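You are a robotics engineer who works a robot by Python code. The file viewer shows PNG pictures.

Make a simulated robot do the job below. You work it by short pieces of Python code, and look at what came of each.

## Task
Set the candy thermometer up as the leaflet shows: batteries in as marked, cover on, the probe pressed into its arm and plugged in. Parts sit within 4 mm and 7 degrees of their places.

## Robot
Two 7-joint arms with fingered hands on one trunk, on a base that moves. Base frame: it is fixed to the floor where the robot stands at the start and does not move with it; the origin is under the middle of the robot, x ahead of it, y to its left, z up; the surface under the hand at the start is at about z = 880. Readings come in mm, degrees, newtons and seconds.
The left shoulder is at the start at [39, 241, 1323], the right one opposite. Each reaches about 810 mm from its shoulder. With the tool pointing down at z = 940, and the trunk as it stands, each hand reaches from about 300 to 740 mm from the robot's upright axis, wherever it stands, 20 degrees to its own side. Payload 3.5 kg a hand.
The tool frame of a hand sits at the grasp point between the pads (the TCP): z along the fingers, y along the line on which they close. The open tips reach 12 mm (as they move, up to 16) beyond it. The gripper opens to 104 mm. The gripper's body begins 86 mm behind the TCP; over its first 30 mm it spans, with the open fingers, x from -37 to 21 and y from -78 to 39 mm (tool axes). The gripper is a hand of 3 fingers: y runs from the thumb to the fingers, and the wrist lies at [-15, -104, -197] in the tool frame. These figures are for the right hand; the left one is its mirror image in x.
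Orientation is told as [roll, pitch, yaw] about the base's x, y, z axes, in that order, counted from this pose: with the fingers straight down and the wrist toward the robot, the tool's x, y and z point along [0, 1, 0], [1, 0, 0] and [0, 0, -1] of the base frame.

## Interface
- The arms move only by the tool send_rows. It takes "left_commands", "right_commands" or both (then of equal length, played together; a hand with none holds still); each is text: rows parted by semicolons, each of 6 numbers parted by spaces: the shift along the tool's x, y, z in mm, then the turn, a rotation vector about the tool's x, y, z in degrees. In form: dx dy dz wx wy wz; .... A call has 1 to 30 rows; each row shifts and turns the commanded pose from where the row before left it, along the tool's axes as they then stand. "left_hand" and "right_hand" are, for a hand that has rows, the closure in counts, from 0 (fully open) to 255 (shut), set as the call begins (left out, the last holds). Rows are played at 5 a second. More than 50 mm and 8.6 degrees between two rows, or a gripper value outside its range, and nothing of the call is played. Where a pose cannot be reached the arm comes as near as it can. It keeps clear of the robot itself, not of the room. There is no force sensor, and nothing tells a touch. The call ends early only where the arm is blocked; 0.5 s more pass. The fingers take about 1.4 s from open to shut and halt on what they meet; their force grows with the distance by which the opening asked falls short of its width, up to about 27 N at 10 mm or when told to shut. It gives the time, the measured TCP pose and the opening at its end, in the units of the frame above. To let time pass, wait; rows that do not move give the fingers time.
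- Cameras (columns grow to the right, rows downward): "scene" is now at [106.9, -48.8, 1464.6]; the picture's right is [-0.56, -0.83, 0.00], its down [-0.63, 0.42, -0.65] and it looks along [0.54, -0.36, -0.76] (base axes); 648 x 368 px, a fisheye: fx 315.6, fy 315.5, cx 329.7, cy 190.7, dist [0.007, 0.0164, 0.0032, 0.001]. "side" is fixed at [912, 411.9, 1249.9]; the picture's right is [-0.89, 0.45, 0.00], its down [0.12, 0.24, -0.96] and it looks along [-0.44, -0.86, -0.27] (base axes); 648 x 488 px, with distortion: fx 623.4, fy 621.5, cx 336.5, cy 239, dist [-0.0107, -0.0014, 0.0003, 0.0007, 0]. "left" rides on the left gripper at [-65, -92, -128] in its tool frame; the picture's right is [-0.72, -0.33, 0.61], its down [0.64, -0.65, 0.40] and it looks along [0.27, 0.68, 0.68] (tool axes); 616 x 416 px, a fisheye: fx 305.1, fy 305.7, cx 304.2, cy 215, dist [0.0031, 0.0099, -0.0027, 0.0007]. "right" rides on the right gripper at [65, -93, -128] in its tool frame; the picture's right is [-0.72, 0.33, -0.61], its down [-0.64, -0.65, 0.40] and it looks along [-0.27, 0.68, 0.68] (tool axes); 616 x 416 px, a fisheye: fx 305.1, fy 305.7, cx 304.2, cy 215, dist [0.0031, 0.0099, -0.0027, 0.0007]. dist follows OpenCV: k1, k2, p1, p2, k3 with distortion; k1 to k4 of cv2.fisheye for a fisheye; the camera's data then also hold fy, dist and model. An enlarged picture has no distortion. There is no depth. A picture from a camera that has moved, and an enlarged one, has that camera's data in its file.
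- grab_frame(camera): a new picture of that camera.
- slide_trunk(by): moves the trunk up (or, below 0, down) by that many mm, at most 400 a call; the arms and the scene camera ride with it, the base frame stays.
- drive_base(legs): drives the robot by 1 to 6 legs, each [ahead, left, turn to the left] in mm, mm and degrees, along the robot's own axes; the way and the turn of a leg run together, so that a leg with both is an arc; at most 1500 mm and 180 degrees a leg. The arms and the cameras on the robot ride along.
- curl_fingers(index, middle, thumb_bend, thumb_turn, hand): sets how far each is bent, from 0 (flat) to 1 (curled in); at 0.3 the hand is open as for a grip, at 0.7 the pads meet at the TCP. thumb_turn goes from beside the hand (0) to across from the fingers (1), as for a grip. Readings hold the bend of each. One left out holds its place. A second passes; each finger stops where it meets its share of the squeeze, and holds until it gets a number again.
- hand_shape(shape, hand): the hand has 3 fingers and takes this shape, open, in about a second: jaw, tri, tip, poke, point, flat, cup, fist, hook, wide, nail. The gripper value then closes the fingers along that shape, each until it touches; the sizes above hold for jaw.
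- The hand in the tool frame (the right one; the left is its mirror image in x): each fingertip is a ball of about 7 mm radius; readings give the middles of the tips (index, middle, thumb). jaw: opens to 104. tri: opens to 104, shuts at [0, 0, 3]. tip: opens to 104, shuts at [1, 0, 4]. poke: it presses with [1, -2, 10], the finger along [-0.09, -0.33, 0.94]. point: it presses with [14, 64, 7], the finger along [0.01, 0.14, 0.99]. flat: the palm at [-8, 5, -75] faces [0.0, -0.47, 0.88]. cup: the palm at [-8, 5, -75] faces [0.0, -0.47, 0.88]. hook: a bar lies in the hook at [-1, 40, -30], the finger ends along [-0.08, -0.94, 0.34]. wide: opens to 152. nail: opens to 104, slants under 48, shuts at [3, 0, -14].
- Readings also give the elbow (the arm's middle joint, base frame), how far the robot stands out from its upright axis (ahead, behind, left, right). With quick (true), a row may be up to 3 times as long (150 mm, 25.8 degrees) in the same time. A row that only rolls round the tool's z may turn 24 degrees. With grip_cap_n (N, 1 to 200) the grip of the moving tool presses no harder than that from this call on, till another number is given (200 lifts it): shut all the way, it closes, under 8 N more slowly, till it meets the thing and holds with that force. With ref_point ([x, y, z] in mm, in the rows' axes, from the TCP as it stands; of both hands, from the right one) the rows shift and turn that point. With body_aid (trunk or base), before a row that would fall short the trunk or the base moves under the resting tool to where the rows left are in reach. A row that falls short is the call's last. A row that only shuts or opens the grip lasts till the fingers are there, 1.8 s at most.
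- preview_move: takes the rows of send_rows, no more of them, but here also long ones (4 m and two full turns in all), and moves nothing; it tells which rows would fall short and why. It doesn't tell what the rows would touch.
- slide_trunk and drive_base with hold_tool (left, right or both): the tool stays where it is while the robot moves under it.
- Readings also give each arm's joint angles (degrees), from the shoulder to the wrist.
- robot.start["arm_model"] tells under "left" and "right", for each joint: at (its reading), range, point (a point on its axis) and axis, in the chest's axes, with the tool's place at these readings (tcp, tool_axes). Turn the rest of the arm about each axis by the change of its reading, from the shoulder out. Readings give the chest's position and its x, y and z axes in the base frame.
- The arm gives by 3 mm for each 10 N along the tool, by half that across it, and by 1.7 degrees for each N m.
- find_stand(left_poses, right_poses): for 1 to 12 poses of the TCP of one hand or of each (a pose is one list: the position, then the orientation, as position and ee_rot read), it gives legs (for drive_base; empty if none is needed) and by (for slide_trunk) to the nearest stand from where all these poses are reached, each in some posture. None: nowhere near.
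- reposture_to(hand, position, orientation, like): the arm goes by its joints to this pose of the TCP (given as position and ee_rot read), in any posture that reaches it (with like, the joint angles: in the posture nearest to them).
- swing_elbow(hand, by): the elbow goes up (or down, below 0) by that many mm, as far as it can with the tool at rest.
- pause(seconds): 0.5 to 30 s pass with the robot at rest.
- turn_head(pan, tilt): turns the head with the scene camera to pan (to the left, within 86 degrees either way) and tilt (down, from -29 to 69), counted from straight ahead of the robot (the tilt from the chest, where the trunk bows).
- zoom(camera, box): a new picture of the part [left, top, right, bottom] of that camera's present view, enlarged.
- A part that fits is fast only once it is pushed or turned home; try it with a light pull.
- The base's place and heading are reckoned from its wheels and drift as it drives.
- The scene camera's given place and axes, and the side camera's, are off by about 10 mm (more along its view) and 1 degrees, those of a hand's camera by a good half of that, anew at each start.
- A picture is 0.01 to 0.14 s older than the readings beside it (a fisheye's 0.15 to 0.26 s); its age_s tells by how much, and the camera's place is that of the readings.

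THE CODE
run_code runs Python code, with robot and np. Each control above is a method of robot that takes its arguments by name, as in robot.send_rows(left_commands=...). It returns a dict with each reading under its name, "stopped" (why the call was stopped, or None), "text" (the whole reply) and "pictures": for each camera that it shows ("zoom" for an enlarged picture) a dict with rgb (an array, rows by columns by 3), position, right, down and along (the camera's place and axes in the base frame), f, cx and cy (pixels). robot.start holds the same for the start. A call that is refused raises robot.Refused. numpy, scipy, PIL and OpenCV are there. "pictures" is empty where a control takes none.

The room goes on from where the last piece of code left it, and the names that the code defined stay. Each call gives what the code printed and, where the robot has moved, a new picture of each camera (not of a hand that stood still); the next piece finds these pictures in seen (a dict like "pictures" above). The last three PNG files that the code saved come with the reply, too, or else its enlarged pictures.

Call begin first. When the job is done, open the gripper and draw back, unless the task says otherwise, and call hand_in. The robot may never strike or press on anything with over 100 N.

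Request:
begin()

```text
The code runs in /workdir/runs/start0.
t: 0.0
left_position: [534.2, -25.4, 1219.4]
left_ee_rot: [0.0, 0.1, 0.0]
left_gripper_width: 103.6
left_shape: jaw
left_bend: [0.3, 0.3, 0.3, 0.97]
left_fingertips: [[-6.2, 57.9, 3.2], [10.8, 59.3, 4.0], [-0.2, -58.7, 2.3]]
left_joint angles: [75.9, -5.1, -47.0, 82.6, 23.9, -110.1, 51.4]
left_elbow: [329.4, 194.3, 1255.1]
right_position: [339.4, -453.5, 1151.4]
right_ee_rot: [0.0, -0.1, 0.1]
right_gripper_width: 103.6
right_shape: jaw
right_bend: [0.3, 0.3, 0.3, 0.97]
right_fingertips: [[5.5, 57.4, 3.3], [-11.0, 59.3, 3.7], [0.0, -59.6, 2.2]]
right_joint angles: [3.6, 145.0, -41.2, 128.9, 46.4, 3.5, 81.8]
right_elbow: [58.7, -430.9, 1558.6]
trunk travel left (down, up): [-418.0, 336.0]
robot x, y, heading: [-2.0, 0.3, 0.0]
stands out: [610.0, 240.0, 300.0, 520.0]
chest position: [18.8, 0.7, 1323.2]
chest axes: [[0.9986, 0.0, -0.0526], [0.0, 1.0, 0.0], [0.0526, 0.0, 0.9986]]
head pan, tilt: [-34.0, 49.5]
at 0 s; pictures: scene, right, left, side
```

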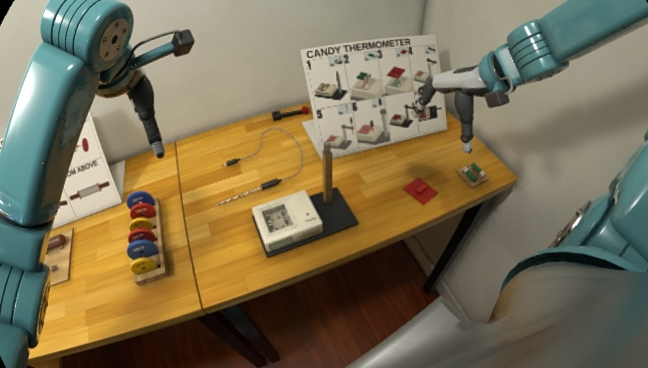

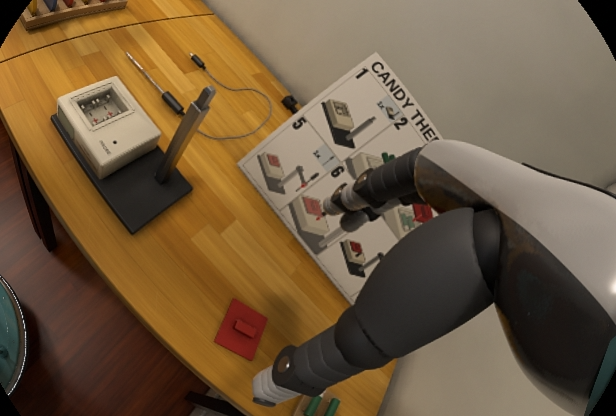

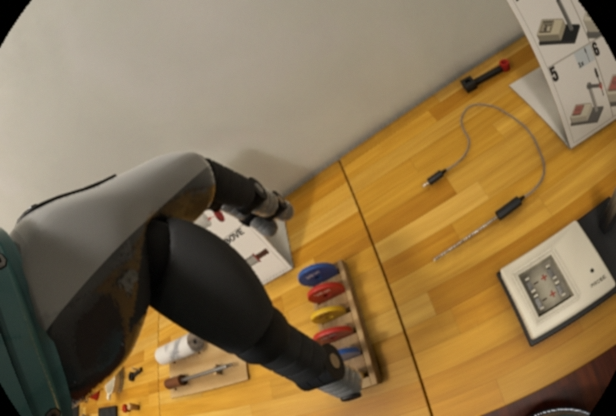

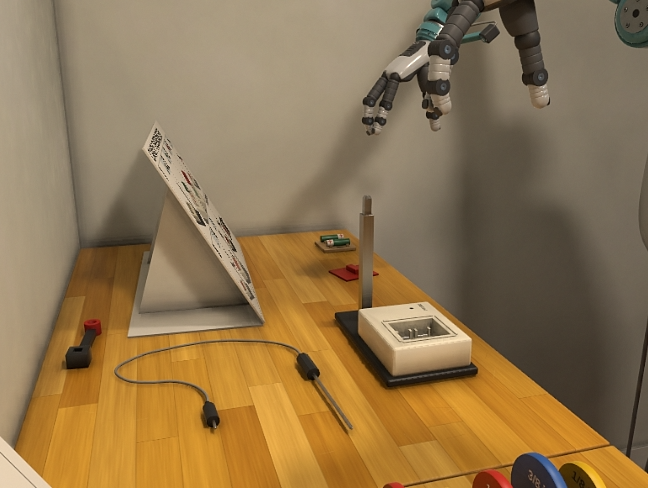

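```python
import numpy as np, cv2
from PIL import Image
print(robot.start.keys())
print(robot.start['arm_model'])
r=robot.zoom(camera='scene',box=[295,25,455,165])
p=r['pictures']['zoom']
print({k:(v if k!='rgb' else v.shape) for k,v in p.items()})
print(r['text'])
```

```text
dict_keys(['stopped', 'text', 't', 'left_position', 'left_ee_rot', 'left_gripper_width', 'left_shape', 'left_bend', 'left_fingertips', 'left_joint angles', 'left_elbow', 'right_position', 'right_ee_rot', 'right_gripper_width', 'right_shape', 'right_bend', 'right_fingertips', 'right_joint angles', 'right_elbow', 'trunk travel left (down, up)', 'robot x, y, heading', 'stands out', 'chest position', 'chest axes', 'head pan, tilt', 'pictures', 'arm_model'])
{'left': {'at': [75.88, -5.07, -47.02, 82.61, 23.86, -110.14, 51.43], 'range': [[-66.0, 170.0], [-23.0, 147.0], [-147.0, 147.0], [2.0, 144.0], [-164.0, 164.0], [-115.0, 115.0], [-172.0, 172.0]], 'point': [[20.0, 173.5, 0.0], [20.0, 240.5, 0.0], [107.4, 232.5, -22.0], [314.3, 192.9, -53.8], [361.7, 127.7, -6.2], [404.7, -11.3, 114.9], [440.0, -11.3, 72.8]], 'axis': [[0.0, -1.0, 0.0], [0.2439, 0.0, 0.9698], [-0.966, 0.0884, 0.2429], [-0.2369, -0.6791, -0.6948], [-0.227, 0.734, -0.64], [-0.5988, -0.6235, -0.5027], [-0.643, 0.0, 0.7659]], 'slides': [False, False, False, False, False, False, False], 'tcp': [519.3, -26.3, -76.5], 'tool_axes': [[-0.0001, 1.0, 0.0], [0.9986, 0.0001, 0.0526], [0.0526, 0.0, -0.9986]]}, 'right': {'at': [3.61, 145.04, -41.18, 128.89, 46.4, 3.52, 81.79], 'range': [[-66.0, 170.0], [-23.0, 147.0], [-147.0, 147.0], [2.0, 144.0], [-164.0, 164.0], [-115.0, 115.0], [-172.0, 172.0]], 'point': [[20.0, -173.5, 0.0], [20.0, -240.5, 0.0], [15.3, -292.4, 74.0], [26.7, -428.9, 237.2], [96.1, -456.8, 181.0], [216.5, -468.2, 35.3], [251.8, -468.2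, -6.8]], 'axis': [[0.0, -1.0, 0.0], [-0.998, 0.0, -0.063], [-0.0516, -0.5731, 0.8179], [0.63, 0.6168, 0.4719], [0.6356, -0.0603, -0.7697], [0.7576, -0.1429, 0.6368], [0.6435, 0.0006, -0.7655]], 'slides': [False, False, False, False, False, False, False], 'tcp': [331.3, -453.0, -156.1], 'tool_axes': [[-0.0003, 1.0, 0.0005], [0.9986, 0.0002, 0.0533], [0.0533, 0.0005, -0.9986]]}}
{'position': array([ 106.9,  -48.8, 1464.6]), 'right': array([-0.5592, -0.829 ,  0.    ]), 'down': array([-0.63  ,  0.425 , -0.6501]), 'along': array([ 0.5389, -0.3635, -0.7599]), 'f': 1109.7, 'cx': 134.7, 'cy': 708.6, 'age_s': 0.182, 'rgb': (648, 648, 3)}
3.52 times; it has an f, cx and cy of its own
at 0 s; pictures: 002_zoom.png
```

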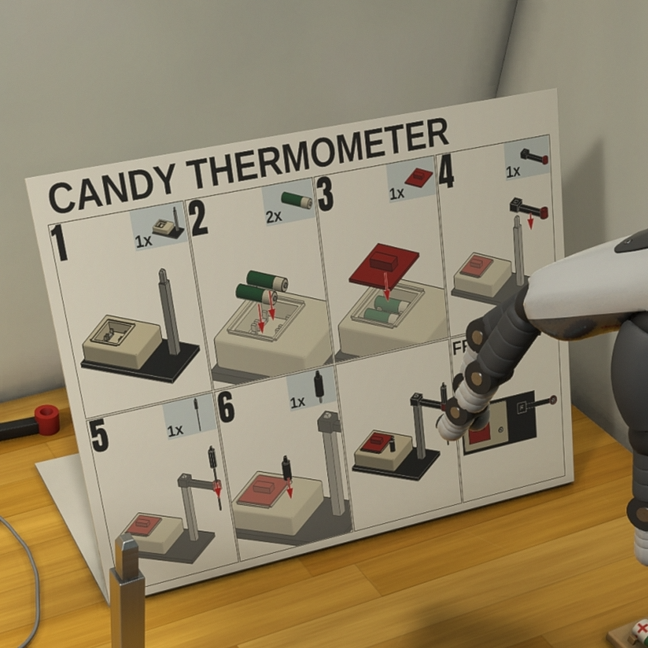

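```python
from scipy.spatial.transform import Rotation as Rot
R0=np.array([[0,1,0],[1,0,0],[0,0,-1.]])  # columns tool axes in base
def rpy2R(rpy):
    return Rot.from_euler('xyz',rpy,degrees=True).as_matrix()@R0
def R2rpy(R):
    return Rot.from_matrix(R@R0.T).as_euler('xyz',degrees=True)
S=dict(robot.start)
def upd(r):
    for k,v in r.items():
        if k not in('pictures','text'): S[k]=v
    if r.get('stopped'): print('STOPPED',r['stopped'])
    return r
def pose(h):
    return np.array(S[h+'_position'],float), rpy2R(S[h+'_ee_rot'])
def zoom(cam,box,name=None):
    p=robot.zoom(camera=cam,box=[int(b) for b in box])['pictures']['zoom']
    if name: Image.fromarray(p['rgb']).save(name+'.png')
    return p
for k,v in robot.start['pictures'].items(): print(k,{a:b for a,b in v.items() if a!='rgb'})
zoom('scene',[303,50,385,110],'a');zoom('scene',[310,95,395,160],'b');zoom('scene',[370,40,450,100],'c')
```

```text
scene {'position': array([ 106.9,  -48.8, 1464.6]), 'right': array([-0.5592, -0.829 ,  0.    ]), 'down': array([-0.63  ,  0.425 , -0.6501]), 'along': array([ 0.5389, -0.3635, -0.7599]), 'f': 315.6, 'cx': 329.7, 'cy': 190.7, 'fy': 315.5, 'dist': array([0.007 , 0.0164, 0.0032, 0.001 ]), 'model': 'fisheye', 'age_s': 0.182}
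right {'position': array([ 248.1, -387.1, 1278.4]), 'right': array([ 0.3261, -0.7201,  0.6125]), 'down': array([-0.6513, -0.6407, -0.4066]), 'along': array([ 0.6852, -0.2663, -0.6779]), 'f': 305.1, 'cx': 304.2, 'cy': 215.0, 'fy': 305.7, 'dist': array([ 0.0031,  0.0099, -0.0027,  0.0007]), 'model': 'fisheye', 'age_s': 0.217}
left {'position': array([ 441.3,  -91.3, 1348.5]), 'right': array([-0.326 , -0.719 , -0.6139]), 'down': array([-0.6522,  0.6411, -0.4046]), 'along': array([ 0.6844,  0.2685, -0.6779]), 'f': 305.1, 'cx': 304.2, 'cy': 215.0, 'fy': 305.7, 'dist': array([ 0.0031,  0.0099, -0.0027,  0.0007]), 'model': 'fisheye', 'age_s': 0.23}
side {'position': array([ 912. ,  411.9, 1249.9]), 'right': array([-0.8909,  0.4542,  0.    ]), 'down': array([ 0.1245,  0.2441, -0.9617]), 'along': array([-0.4368, -0.8568, -0.274 ]), 'f': 623.4, 'cx': 336.5, 'cy': 239.0, 'fy': 621.5, 'dist': array([-0.0107, -0.0014,  0.0003,  0.0007,  0.    ]), 'model': 'radial', 'age_s': 0.086}
at 0 s; pictures: a.png, b.png, c.png
```

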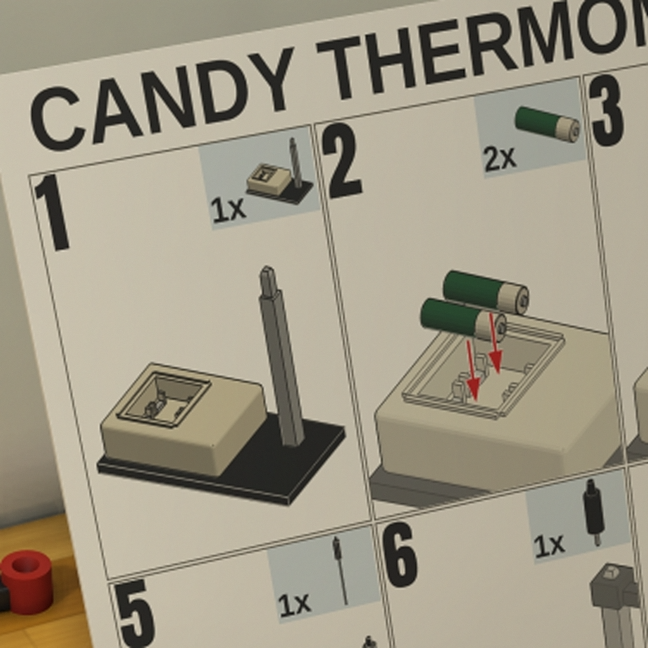

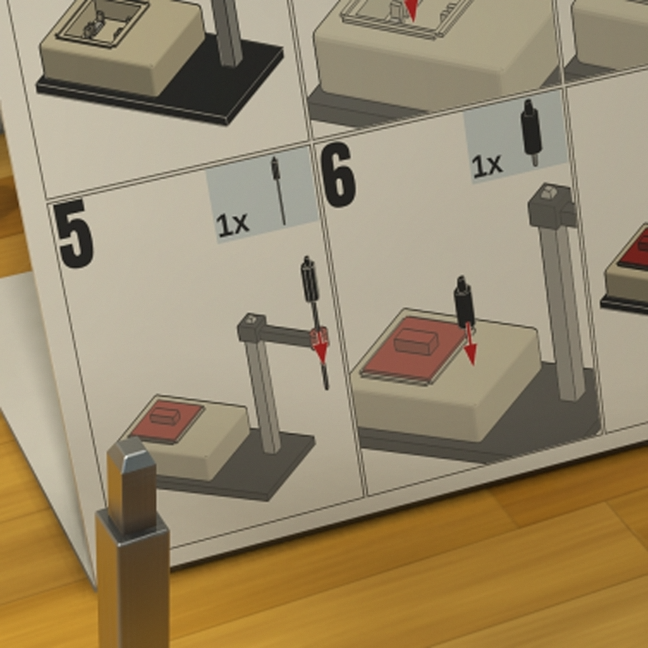

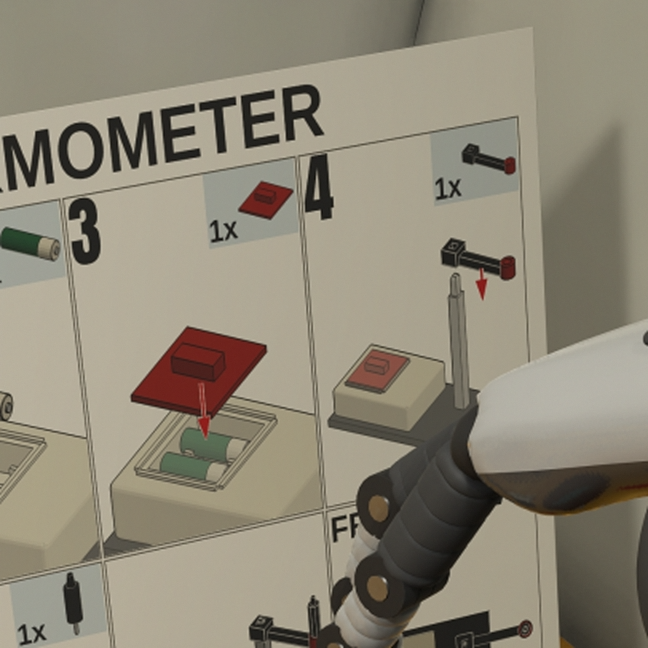

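```python
zoom('right',[50,65,180,195],'a');zoom('scene',[395,145,500,215],'b');zoom('left',[410,50,560,270],'c')
```

```text
at 0 s; pictures: a.png, b.png, c.png
```

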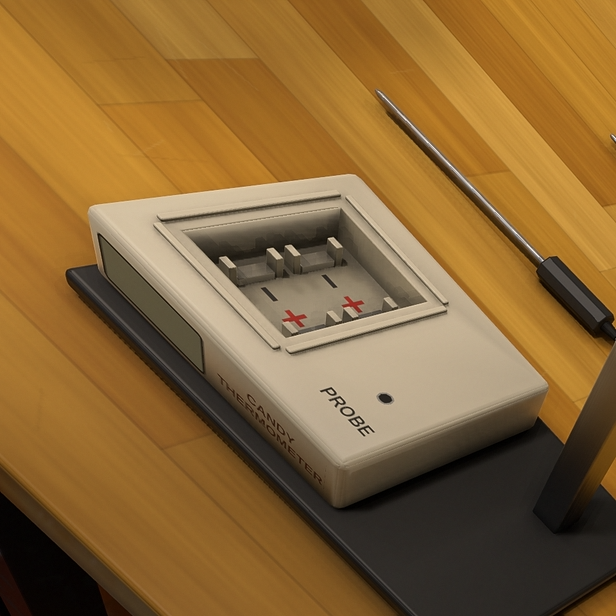

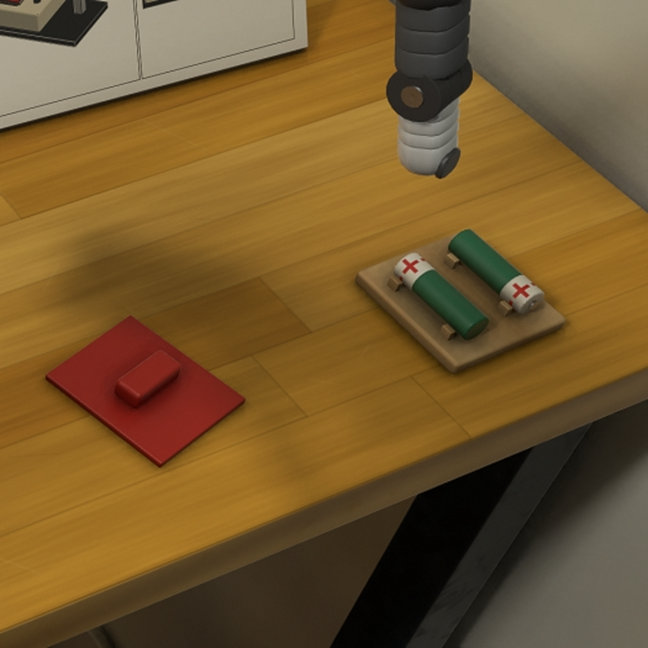

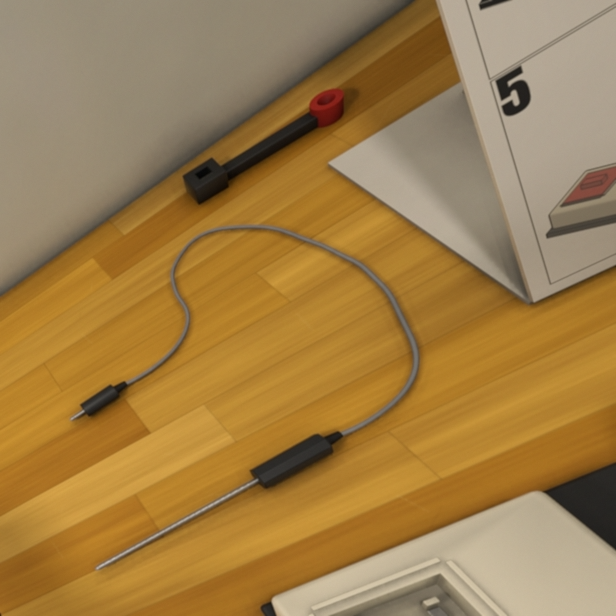

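```python
def camR(p): return np.array([p['right'],p['down'],p['along']],float).T
def Kof(p): return np.array([[p['f'],0,p['cx']],[0,p.get('fy',p['f']),p['cy']],[0,0,1.]])
def ray(p,u,v):
    K=Kof(p); m=p.get('model')
    pt=np.array([[[u,v]]],float)
    if m=='fisheye': x=cv2.fisheye.undistortPoints(pt,K,np.array(p['dist'],float))[0,0]
    elif m=='radial': x=cv2.undistortPoints(pt,K,np.array(p['dist'],float))[0,0]
    else: x=np.array([(u-K[0,2])/K[0,0],(v-K[1,2])/K[1,1]])
    d=camR(p)@np.array([x[0],x[1],1.]); return np.array(p['position'],float),d/np.linalg.norm(d)
def onz(p,u,v,z):
    o,d=ray(p,u,v); return o+d*(z-o[2])/d[2]
def proj(p,X):
    X=np.atleast_2d(np.array(X,float)); Y=(X-p['position'])@camR(p); K=Kof(p); m=p.get('model')
    if m=='fisheye':
        r=np.hypot(Y[:,0],Y[:,1]); th=np.arctan2(r,Y[:,2]); k=p['dist']
        td=th*(1+k[0]*th**2+k[1]*th**4+k[2]*th**6+k[3]*th**8)
        x=Y[:,:2]*(td/np.maximum(r,1e-9))[:,None]
        return x*[K[0,0],K[1,1]]+K[:2,2]
    if m=='radial':
        return cv2.projectPoints(Y,np.zeros(3),np.zeros(3),K,np.array(p['dist'],float))[0][:,0]
    return Y[:,:2]/Y[:,2:]*[K[0,0],K[1,1]]+K[:2,2]
def tri(obs):
    A=np.zeros((3,3));b=np.zeros(3);L=[]
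    for p,u,v in obs:
        o,d=ray(p,u,v);M=np.eye(3)-np.outer(d,d);A+=M;b+=M@o;L.append((o,M))
    X=np.linalg.solve(A,b)
    return X,[round(float(np.linalg.norm(M@(X-o))),1) for o,M in L]
np.set_printoptions(precision=1,suppress=True,linewidth=150)
P=robot.start['pictures']
sc,sd,pr,pl=P['scene'],P['side'],P['right'],P['left']
print('post top',tri([(sc,327.5,143),(sd,366,197),(pr,210,89)]))
print('probe tip',tri([(sc,218,205),(sd,352,430),(pr,127,52),(pl,433,261)]))
print('plug tip',tri([(sc,223,167),(sd,214,431),(pl,422,186)]))
print('arm ring',tri([(sc,305.5,108),(sd,92,323),(pl,505,63)]))
print('arm sq',tri([(sc,277,114),(sd,78,351),(pl,468,81)]))
print('cover',tri([(sc,421,188),(sd,353,268),(pr,245,327)]))
print('batt',tri([(sc,473,173),(sd,335,240)]))
print('socket',tri([(sc,301,205),(sd,411,308),(pr,114.5,142.5),(pl,592,270)]))
for n,uv in dict(lf1=(333,159),lf2=(447,131),lb=(303,122),tc=(516,183),te=(204,310),te2=(176,143)).items(): print(n,onz(sc,*uv,880))
print('leaf top', tri([(sc,301,50),(sd,142,150)]),tri([(sc,436,35),(sd,157,121)]))
```

```text
post top (array([ 498.4, -307.6, 1070.3]), [8.1, 3.2, 5.0])
probe tip (array([640.7, -74.4, 887.6]), [8.7, 5.2, 8.8, 5.9])
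plug tip (array([ 765.8, -139.5,  879.7]), [8.3, 8.0, 1.8])
arm ring (array([ 847.2, -459.1,  892.4]), [5.7, 7.1, 4.6])
arm sq (array([ 874.2, -368.7,  894. ]), [7.4, 7.3, 1.7])
cover (array([ 397.7, -530.4,  885.9]), [8.4, 3.2, 6.2])
batt (array([ 352.5, -684.8,  892.8]), [5.3, 5.3])
socket (array([ 468.1, -232.3,  934.5]), [13.9, 3.7, 7.0, 10.6])
lf1 [ 609.1 -398.2  880. ]
lf2 [ 520.1 -769.   880. ]
lb [ 796.8 -415.6  880. ]
tc [ 251.6 -779.6  880. ]
te [402.3  53.7 880. ]
te2 [949.7 -42.1 880. ]
leaf top (array([ 770.2, -409. , 1137.3]), [5.0, 5.0]) (array([ 670.3, -810.1, 1138.9]), [3.7, 3.7])
at 0 s; pictures: none, as the robot has not moved
```

```python
import time
CMD={h:pose(h) for h in('left','right')}
def mkrows(p0,Ra,p1,Rb,mm=30,deg=6,nmin=1):
    rv=Rot.from_matrix(Ra.T@Rb).as_rotvec(); d=np.array(p1,float)-p0
    n=int(max(nmin,np.ceil(np.linalg.norm(d)/mm),np.ceil(np.degrees(np.linalg.norm(rv))/deg)))
    rows=[];Rc=Ra.copy();dR=Rot.from_rotvec(rv/n).as_matrix()
    for i in range(n):
        rows.append(np.r_[Rc.T@d/n,np.degrees(rv/n)]);Rc=Rc@dR
    return rows
def rtxt(rows): return '; '.join(' '.join('%.3f'%x for x in r) for r in rows)
def st(h):
    print(h,np.array(S[h+'_position']),np.array(S[h+'_ee_rot']),'w',S[h+'_gripper_width'],'elb',np.array(S[h+'_elbow']),'q',np.array(S[h+'_joint angles']))
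LAST={}
def goto(h,p=None,R=None,mm=30,deg=6,grip=None,frm='meas',show=True,**kw):
    p0,Ra=pose(h) if frm=='meas' else CMD[h]
    if p is None:p=p0
    if R is None:R=Ra
    R=np.array(R,float)
    if R.shape==(3,):R=rpy2R(R)
    rows=mkrows(p0,Ra,p,R,mm,deg)
    for i in range(0,len(rows),30):
        a={h+'_commands':rtxt(rows[i:i+30])}
        if grip is not None:a[h+'_hand']=int(grip)
        r=upd(robot.send_rows(**a,**kw)); LAST.update(r['pictures']); LAST['text']=r['text']
        if r.get('stopped'):break
    CMD[h]=(np.array(p,float),R)
    if show:st(h)
    return r
def prev(h,p,R,mm=30,deg=6):
    p0,Ra=pose(h);R=np.array(R,float)
    if R.shape==(3,):R=rpy2R(R)
    rows=mkrows(p0,Ra,p,R,mm,deg)
    if len(rows)>30: rows=mkrows(p0,Ra,p,R,1e9,1e9,30)
    r=robot.preview_move(**{h+'_commands':rtxt(rows)});print(r['text']);return r
r=prev('right',[400,-330,1180],[0,0,0])
r=goto('right',[400,-330,1180],[0,0,0]); print(r['text'])
zoom('scene',[385,80,450,145],'a')
```

```text
every row is in reach
right fingertips at the last pose, as now bent (base frame): [[460.0, -324.0, 1176.0], [461.0, -341.0, 1175.0], [343.0, -329.0, 1177.0]]
right [ 401.9 -330.5 1180. ] [-0.1  0.   0. ] w 103.6 elb [  95.2 -442.6 1543.2] q [ -3.7 138.5  -5.1 133.3  75.7 -25.6  70.9]
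t: 1.5
left_position: [534.5, -25.2, 1219.3]
left_ee_rot: [0.0, 0.1, 0.0]
left_gripper_width: 103.6
left_shape: jaw
left_bend: [0.3, 0.3, 0.3, 0.97]
left_fingertips: [[-6.2, 57.9, 3.2], [10.8, 59.3, 4.0], [-0.2, -58.7, 2.3]]
left_joint angles: [76.0, -5.1, -47.0, 82.6, 23.9, -110.2, 51.4]
left_elbow: [329.0, 192.9, 1255.3]
right_position: [401.9, -330.5, 1180.0]
right_ee_rot: [-0.1, 0.0, 0.0]
right_gripper_width: 103.6
right_shape: jaw
right_bend: [0.3, 0.3, 0.3, 0.97]
right_fingertips: [[5.5, 57.4, 3.3], [-11.0, 59.3, 3.7], [0.0, -59.6, 2.2]]
right_joint angles: [-3.7, 138.5, -5.1, 133.3, 75.7, -25.6, 70.9]
right_elbow: [95.2, -442.6, 1543.2]
right joints allow a turn about the tool's z of: [130.0, 0.0]
trunk travel left (down, up): [-418.0, 336.0]
robot x, y, heading: [-2.0, 0.3, 0.0]
stands out: [610.0, 240.0, 301.0, 517.0]
chest position: [19.1, 0.8, 1322.7]
chest axes: [[0.9986, 0.0, -0.0531], [0.0, 1.0, -0.0001], [0.0531, 0.0001, 0.9986]]
head pan, tilt: [-34.0, 49.5]
at 2 s; pictures: scene, right, side, a.png
```

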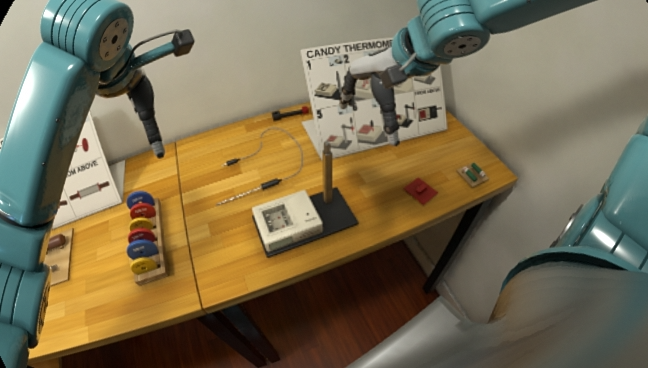

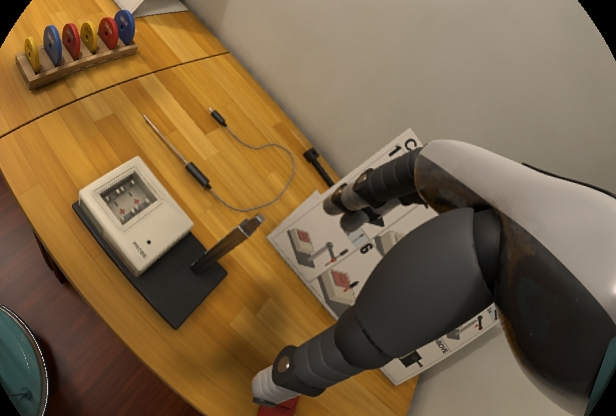

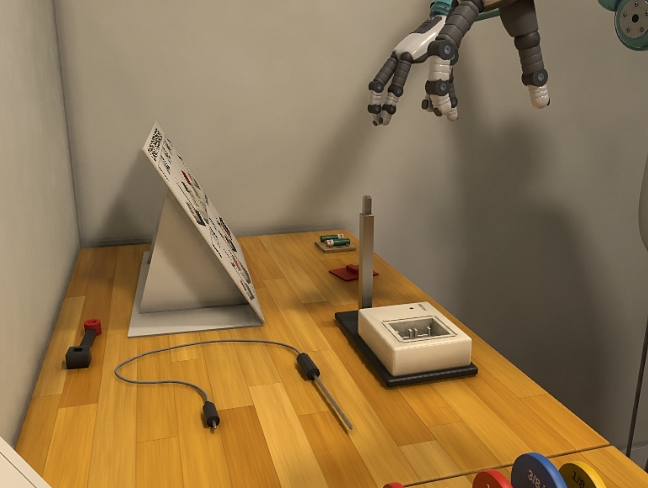

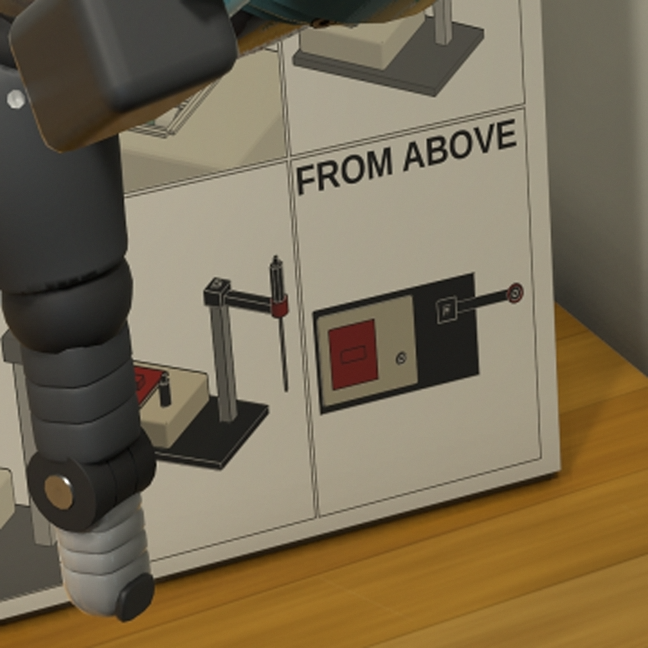

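```python
from scipy.optimize import least_squares
AM=robot.start['arm_model']
def chest():
    return np.array(S['chest position'],float), np.array(S['chest axes'],float).T
print(chest())
def fk(h,q,ch=None):
    m=AM[h]; R=np.eye(3);t=np.zeros(3);pts=[]
    for i in range(7):
        a=np.array(m['axis'][i],float);a/=np.linalg.norm(a);p=np.array(m['point'][i],float)
        pts.append(R@p+t)
        Ri=Rot.from_rotvec(a*np.radians(q[i]-m['at'][i])).as_matrix()
        t=R@(p-Ri@p)+t;R=R@Ri
    c,C=ch or chest()
    return C@(R@np.array(m['tcp'])+t)+c, C@R@np.array(m['tool_axes']).T, np.array(pts)@C.T+c
for h in('left','right'):
    p,R,pts=fk(h,S[h+'_joint angles']);print(p,R2rpy(R));print(pts)
r=goto('left',[450,150,1220],[0,0,0])
VIEWS=[]
def view(cam,tag=''):
    p=robot.grab_frame(camera=cam)['pictures'][cam]
    d=dict(cam=cam,p=p,tag=tag,pose=pose(cam) if cam in('left','right') else None)
    VIEWS.append(d);return d
for yaw in(-30,30,60,90): prev('right',[400,-330,1180],[0,0,yaw])
```

```text
(array([  19.1,    0.8, 1322.7]), array([[ 1. ,  0. ,  0.1],
       [ 0. ,  1. ,  0. ],
       [-0.1, -0. ,  1. ]]))
[ 533.5  -25.6 1219.7] [ 0. -0. -0.]
[[  39.1  174.3 1321.6]
 [  39.1  241.3 1321.6]
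 [ 125.2  233.3 1295.2]
 [ 330.2  193.5 1252.9]
 [ 380.   128.4 1298. ]
 [ 429.1  -10.6 1416.9]
 [ 462.1  -10.6 1373. ]]
[ 401.2 -329.1 1178. ] [-0.1  0.1 -0.1]
[[  39.1 -172.7 1321.7]
 [  39.1 -239.7 1321.7]
 [  47.  -299.7 1389. ]
 [  93.8 -441.5 1540.9]
 [ 173.3 -420.5 1496.2]
 [ 297.3 -343.7 1375.5]
 [ 330.2 -343.8 1331.5]]
left [ 448.7  148.9 1220.7] [-0.1  0.  -0.1] w 103.6 elb [ 281.9  415.6 1315. ] q [  88.8   40.9  -65.   122.8   62.  -101.9   72. ]
every row is in reach
right fingertips at the last pose, as now bent (base frame): [[453.0, -354.0, 1178.0], [446.0, -369.0, 1177.0], [349.0, -300.0, 1180.0]]
every row is in reach
right fingertips at the last pose, as now bent (base frame): [[448.0, -296.0, 1178.0], [457.0, -310.0, 1177.0], [349.0, -359.0, 1179.0]]
every row is in reach
right fingertips at the last pose, as now bent (base frame): [[424.0, -277.0, 1178.0], [439.0, -284.0, 1177.0], [371.0, -381.0, 1179.0]]
every row is in reach
right fingertips at the last pose, as now bent (base frame): [[395.0, -272.0, 1178.0], [412.0, -271.0, 1177.0], [400.0, -389.0, 1179.0]]
at 3 s; pictures: scene, left, side
```

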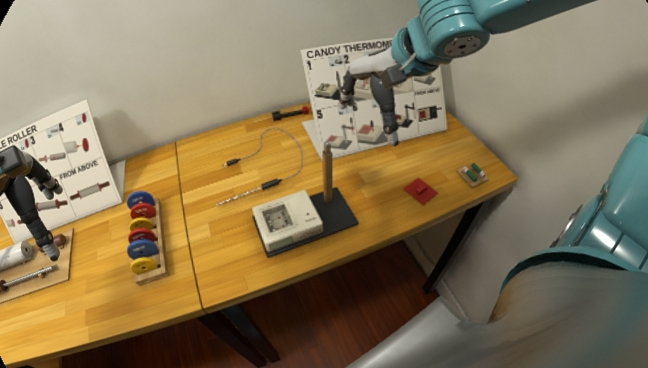

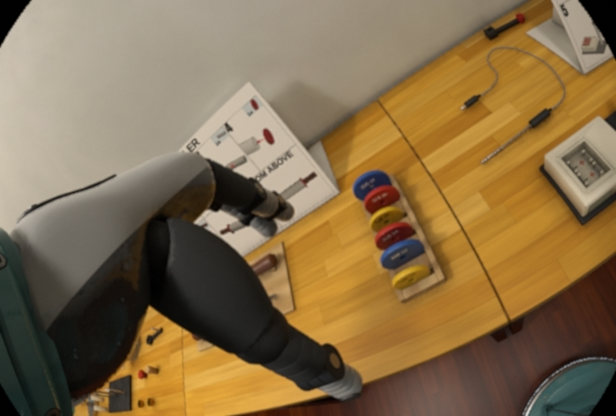

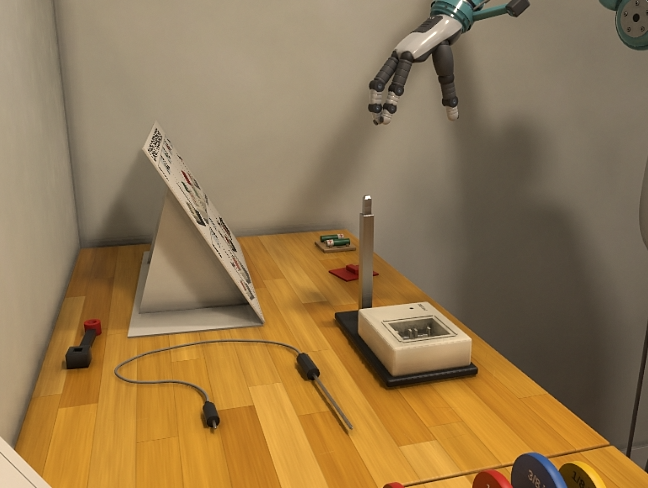

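```python
def zoomat(cam,X,half,name=None,p=None):
    p=p or robot.grab_frame(camera=cam)['pictures'][cam]
    u,v=proj(p,X)[0];H,W=p['rgb'].shape[:2]
    if not(0<=u<W and 0<=v<H): print('not in view',cam,u,v);return None
    u=min(max(u,half),W-half);v=min(max(v,half),H-half)
    z=zoom(cam,[u-half,v-half,u+half,v+half],name)
    z['cam']=cam
    if cam in('left','right'): z['pose']=pose(cam)
    return z
def sheet(ims,name,cols=3,sz=None):
    ims=[i['rgb'] if isinstance(i,dict) else i for i in ims if i is not None]
    if sz: ims=[cv2.resize(i,(sz,int(sz*i.shape[0]/i.shape[1])),interpolation=cv2.INTER_AREA) for i in ims]
    H=max(i.shape[0] for i in ims);W=max(i.shape[1] for i in ims)
    rows=int(np.ceil(len(ims)/cols));o=np.zeros((H*rows,W*min(cols,len(ims)),3),np.uint8)
    for k,i in enumerate(ims): o[k//cols*H:k//cols*H+i.shape[0],k%cols*W:k%cols*W+i.shape[1]]=i
    Image.fromarray(o).save(name+'.png')
DEV=np.array([485,-200,930.])
CAL=[]
t0=time.time()
for p,rpy in [([400,-330,1150],[0,0,0]),([500,-200,1150],[0,20,0]),([430,-200,1130],[0,10,-35]),([470,-250,1140],[0,15,40]),([500,-200,1140],[-20,15,0]),([420,-200,1140],[0,-10,-20])]:
    goto('right',p,rpy)
    d=view('right')
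    d['z']=[zoomat('right',X,hf,p=d['p']) for X,hf in[(DEV,75),([680,-200,880],90),([400,-530,880],90)]]
    CAL.append(d)
print(time.time()-t0)
sheet([d['p'] for d in CAL],'a',3);sheet([d['z'][0] for d in CAL],'b',3)
```

```text
right [ 399.3 -329.9 1151.5] [ 0.1 -0.1  0.1] w 103.6 elb [ 102.6 -470.5 1510.4] q [ -7.6 130.7  -2.7 134.5  65.1 -31.5  76.3]
right [ 503.2 -199.2 1149.1] [-0.2 20.5 -0.4] w 103.6 elb [ 269.6 -387.2 1455.9] q [-53.7 146.9  49.5  94.  103.8 -59.1  52.3]
not in view right 338.4754076624977 419.97603971563086
right [ 428.9 -200.9 1129.7] [  0.3   9.8 -35. ] w 103.6 elb [ 253.3 -406.4 1456.7] q [-50.9 142.6  51.3 122.2  80.5 -73.5 116.2]
right [ 470.2 -249.9 1140.1] [ 0.3 14.9 40.4] w 103.6 elb [ 223.7 -455.9 1424.7] q [-53.6 129.7  51.2 102.5 107.4 -52.6   2.8]
not in view right 218.8760412077768 476.3574996960079
right [ 495.8 -204.  1141.7] [-18.9  15.6   2. ] w 103.6 elb [ 295.4 -382.  1406.7] q [-65.6 146.8  67.6 100.1  78.6 -80.4  56.3]
right [ 421.  -200.6 1138.8] [  0.3 -10.6 -19.9] w 103.6 elb [ 256.2 -419.4 1432.5] q [-56.6 139.   55.2 139.2  51.2 -86.  121.9]
39.30774116516113
at 14 s; pictures: scene, right, side, a.png, b.png
```

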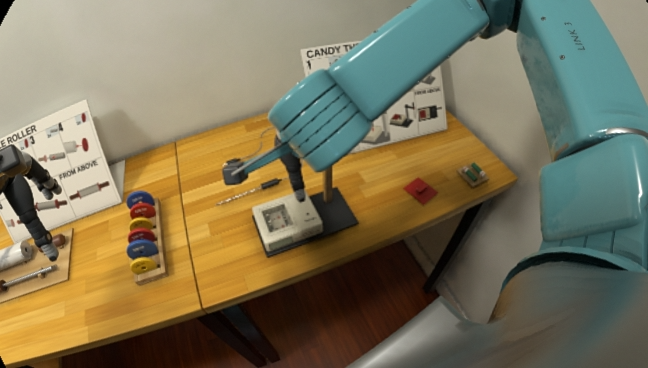

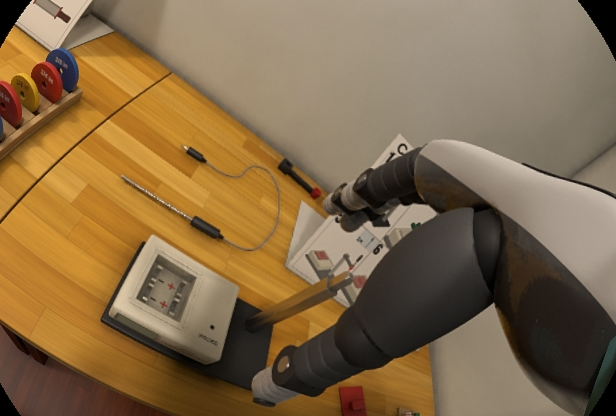

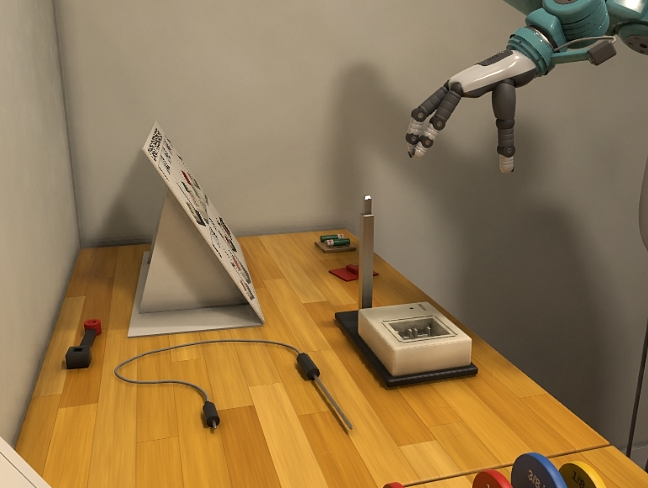

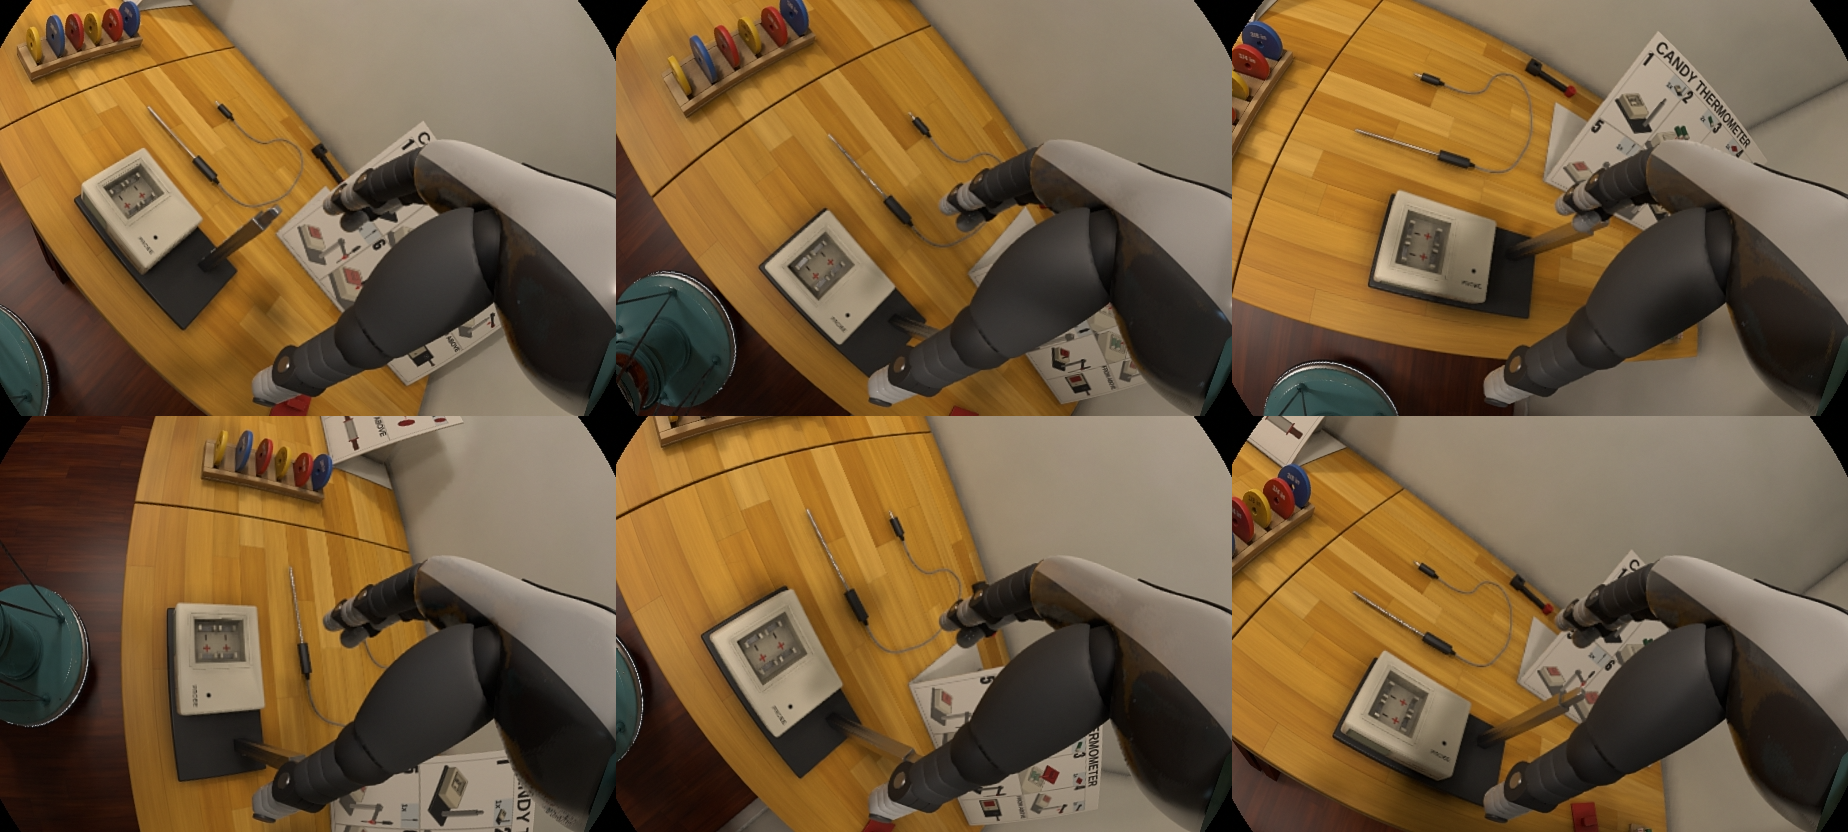

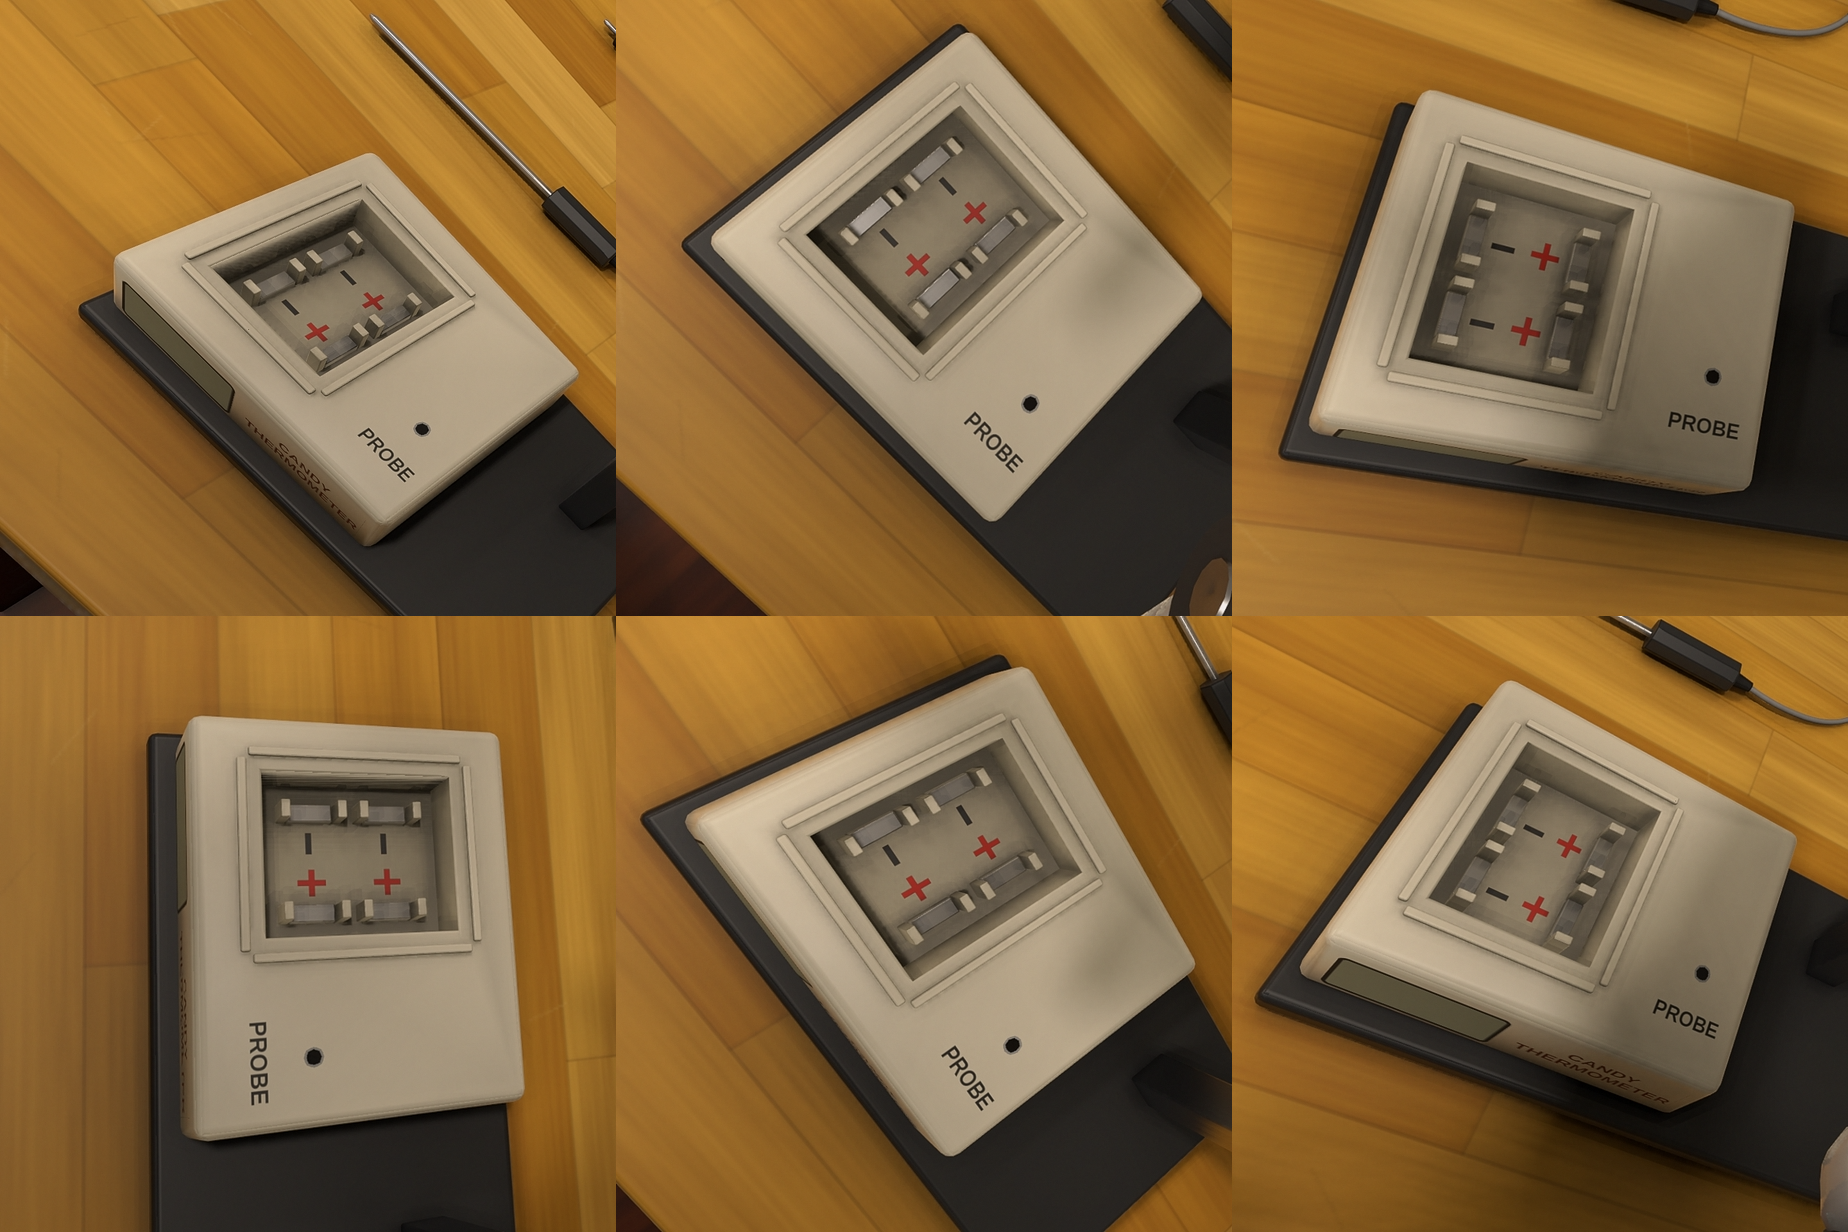

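```python
def ortho(p,z,x0,x1,y0,y1,res=0.5):
    xs=np.arange(x1,x0,-res);ys=np.arange(y1,y0,-res)
    XX,YY=np.meshgrid(xs,ys,indexing='ij')
    X=np.c_[XX.ravel(),YY.ravel(),np.full(XX.size,z)]
    uv=proj(p,X).astype(np.float32); fr=((X-p['position'])@np.array(p['along']))>1
    uv[~fr]=-10
    mu=uv[:,0].reshape(XX.shape);mv=uv[:,1].reshape(XX.shape)
    im=cv2.remap(p['rgb'],mu,mv,cv2.INTER_LINEAR)
    H,W=p['rgb'].shape[:2]
    return im,(mu>=1)&(mu<W-2)&(mv>=1)&(mv<H-2)
for d in CAL[:2]:
    p=d['p'];P_,R_=d['pose'];print(R_.T@(p['position']-P_),np.round(R_.T@camR(p),4).tolist())
    print(d['z'][0]['position'],p['position'])
sheet([d['z'][1] for d in CAL],'a',3)
SIDEZ=[zoomat('side',X,hf) for X,hf in[(DEV,90),([680,-200,880],130)]]
SCZ=[zoomat('scene',X,hf) for X,hf in[(DEV,55),([680,-200,880],60)]]
sheet(SIDEZ+SCZ,'b',2)
```

```text
[  64.9  -92.6 -128.9] [[-0.7194, -0.6398, -0.2707], [0.3258, -0.6549, 0.6819], [-0.6136, 0.4023, 0.6795]]
[ 306.4 -265.4 1280.4] [ 306.4 -265.4 1280.4]
[  65.5  -95.3 -127. ] [[-0.7185, -0.6414, -0.2691], [0.326, -0.6523, 0.6842], [-0.6143, 0.4037, 0.6779]]
[ 458.8 -132.9 1301.2] [ 458.8 -132.9 1301.2]
at 14 s; pictures: a.png, b.png
```

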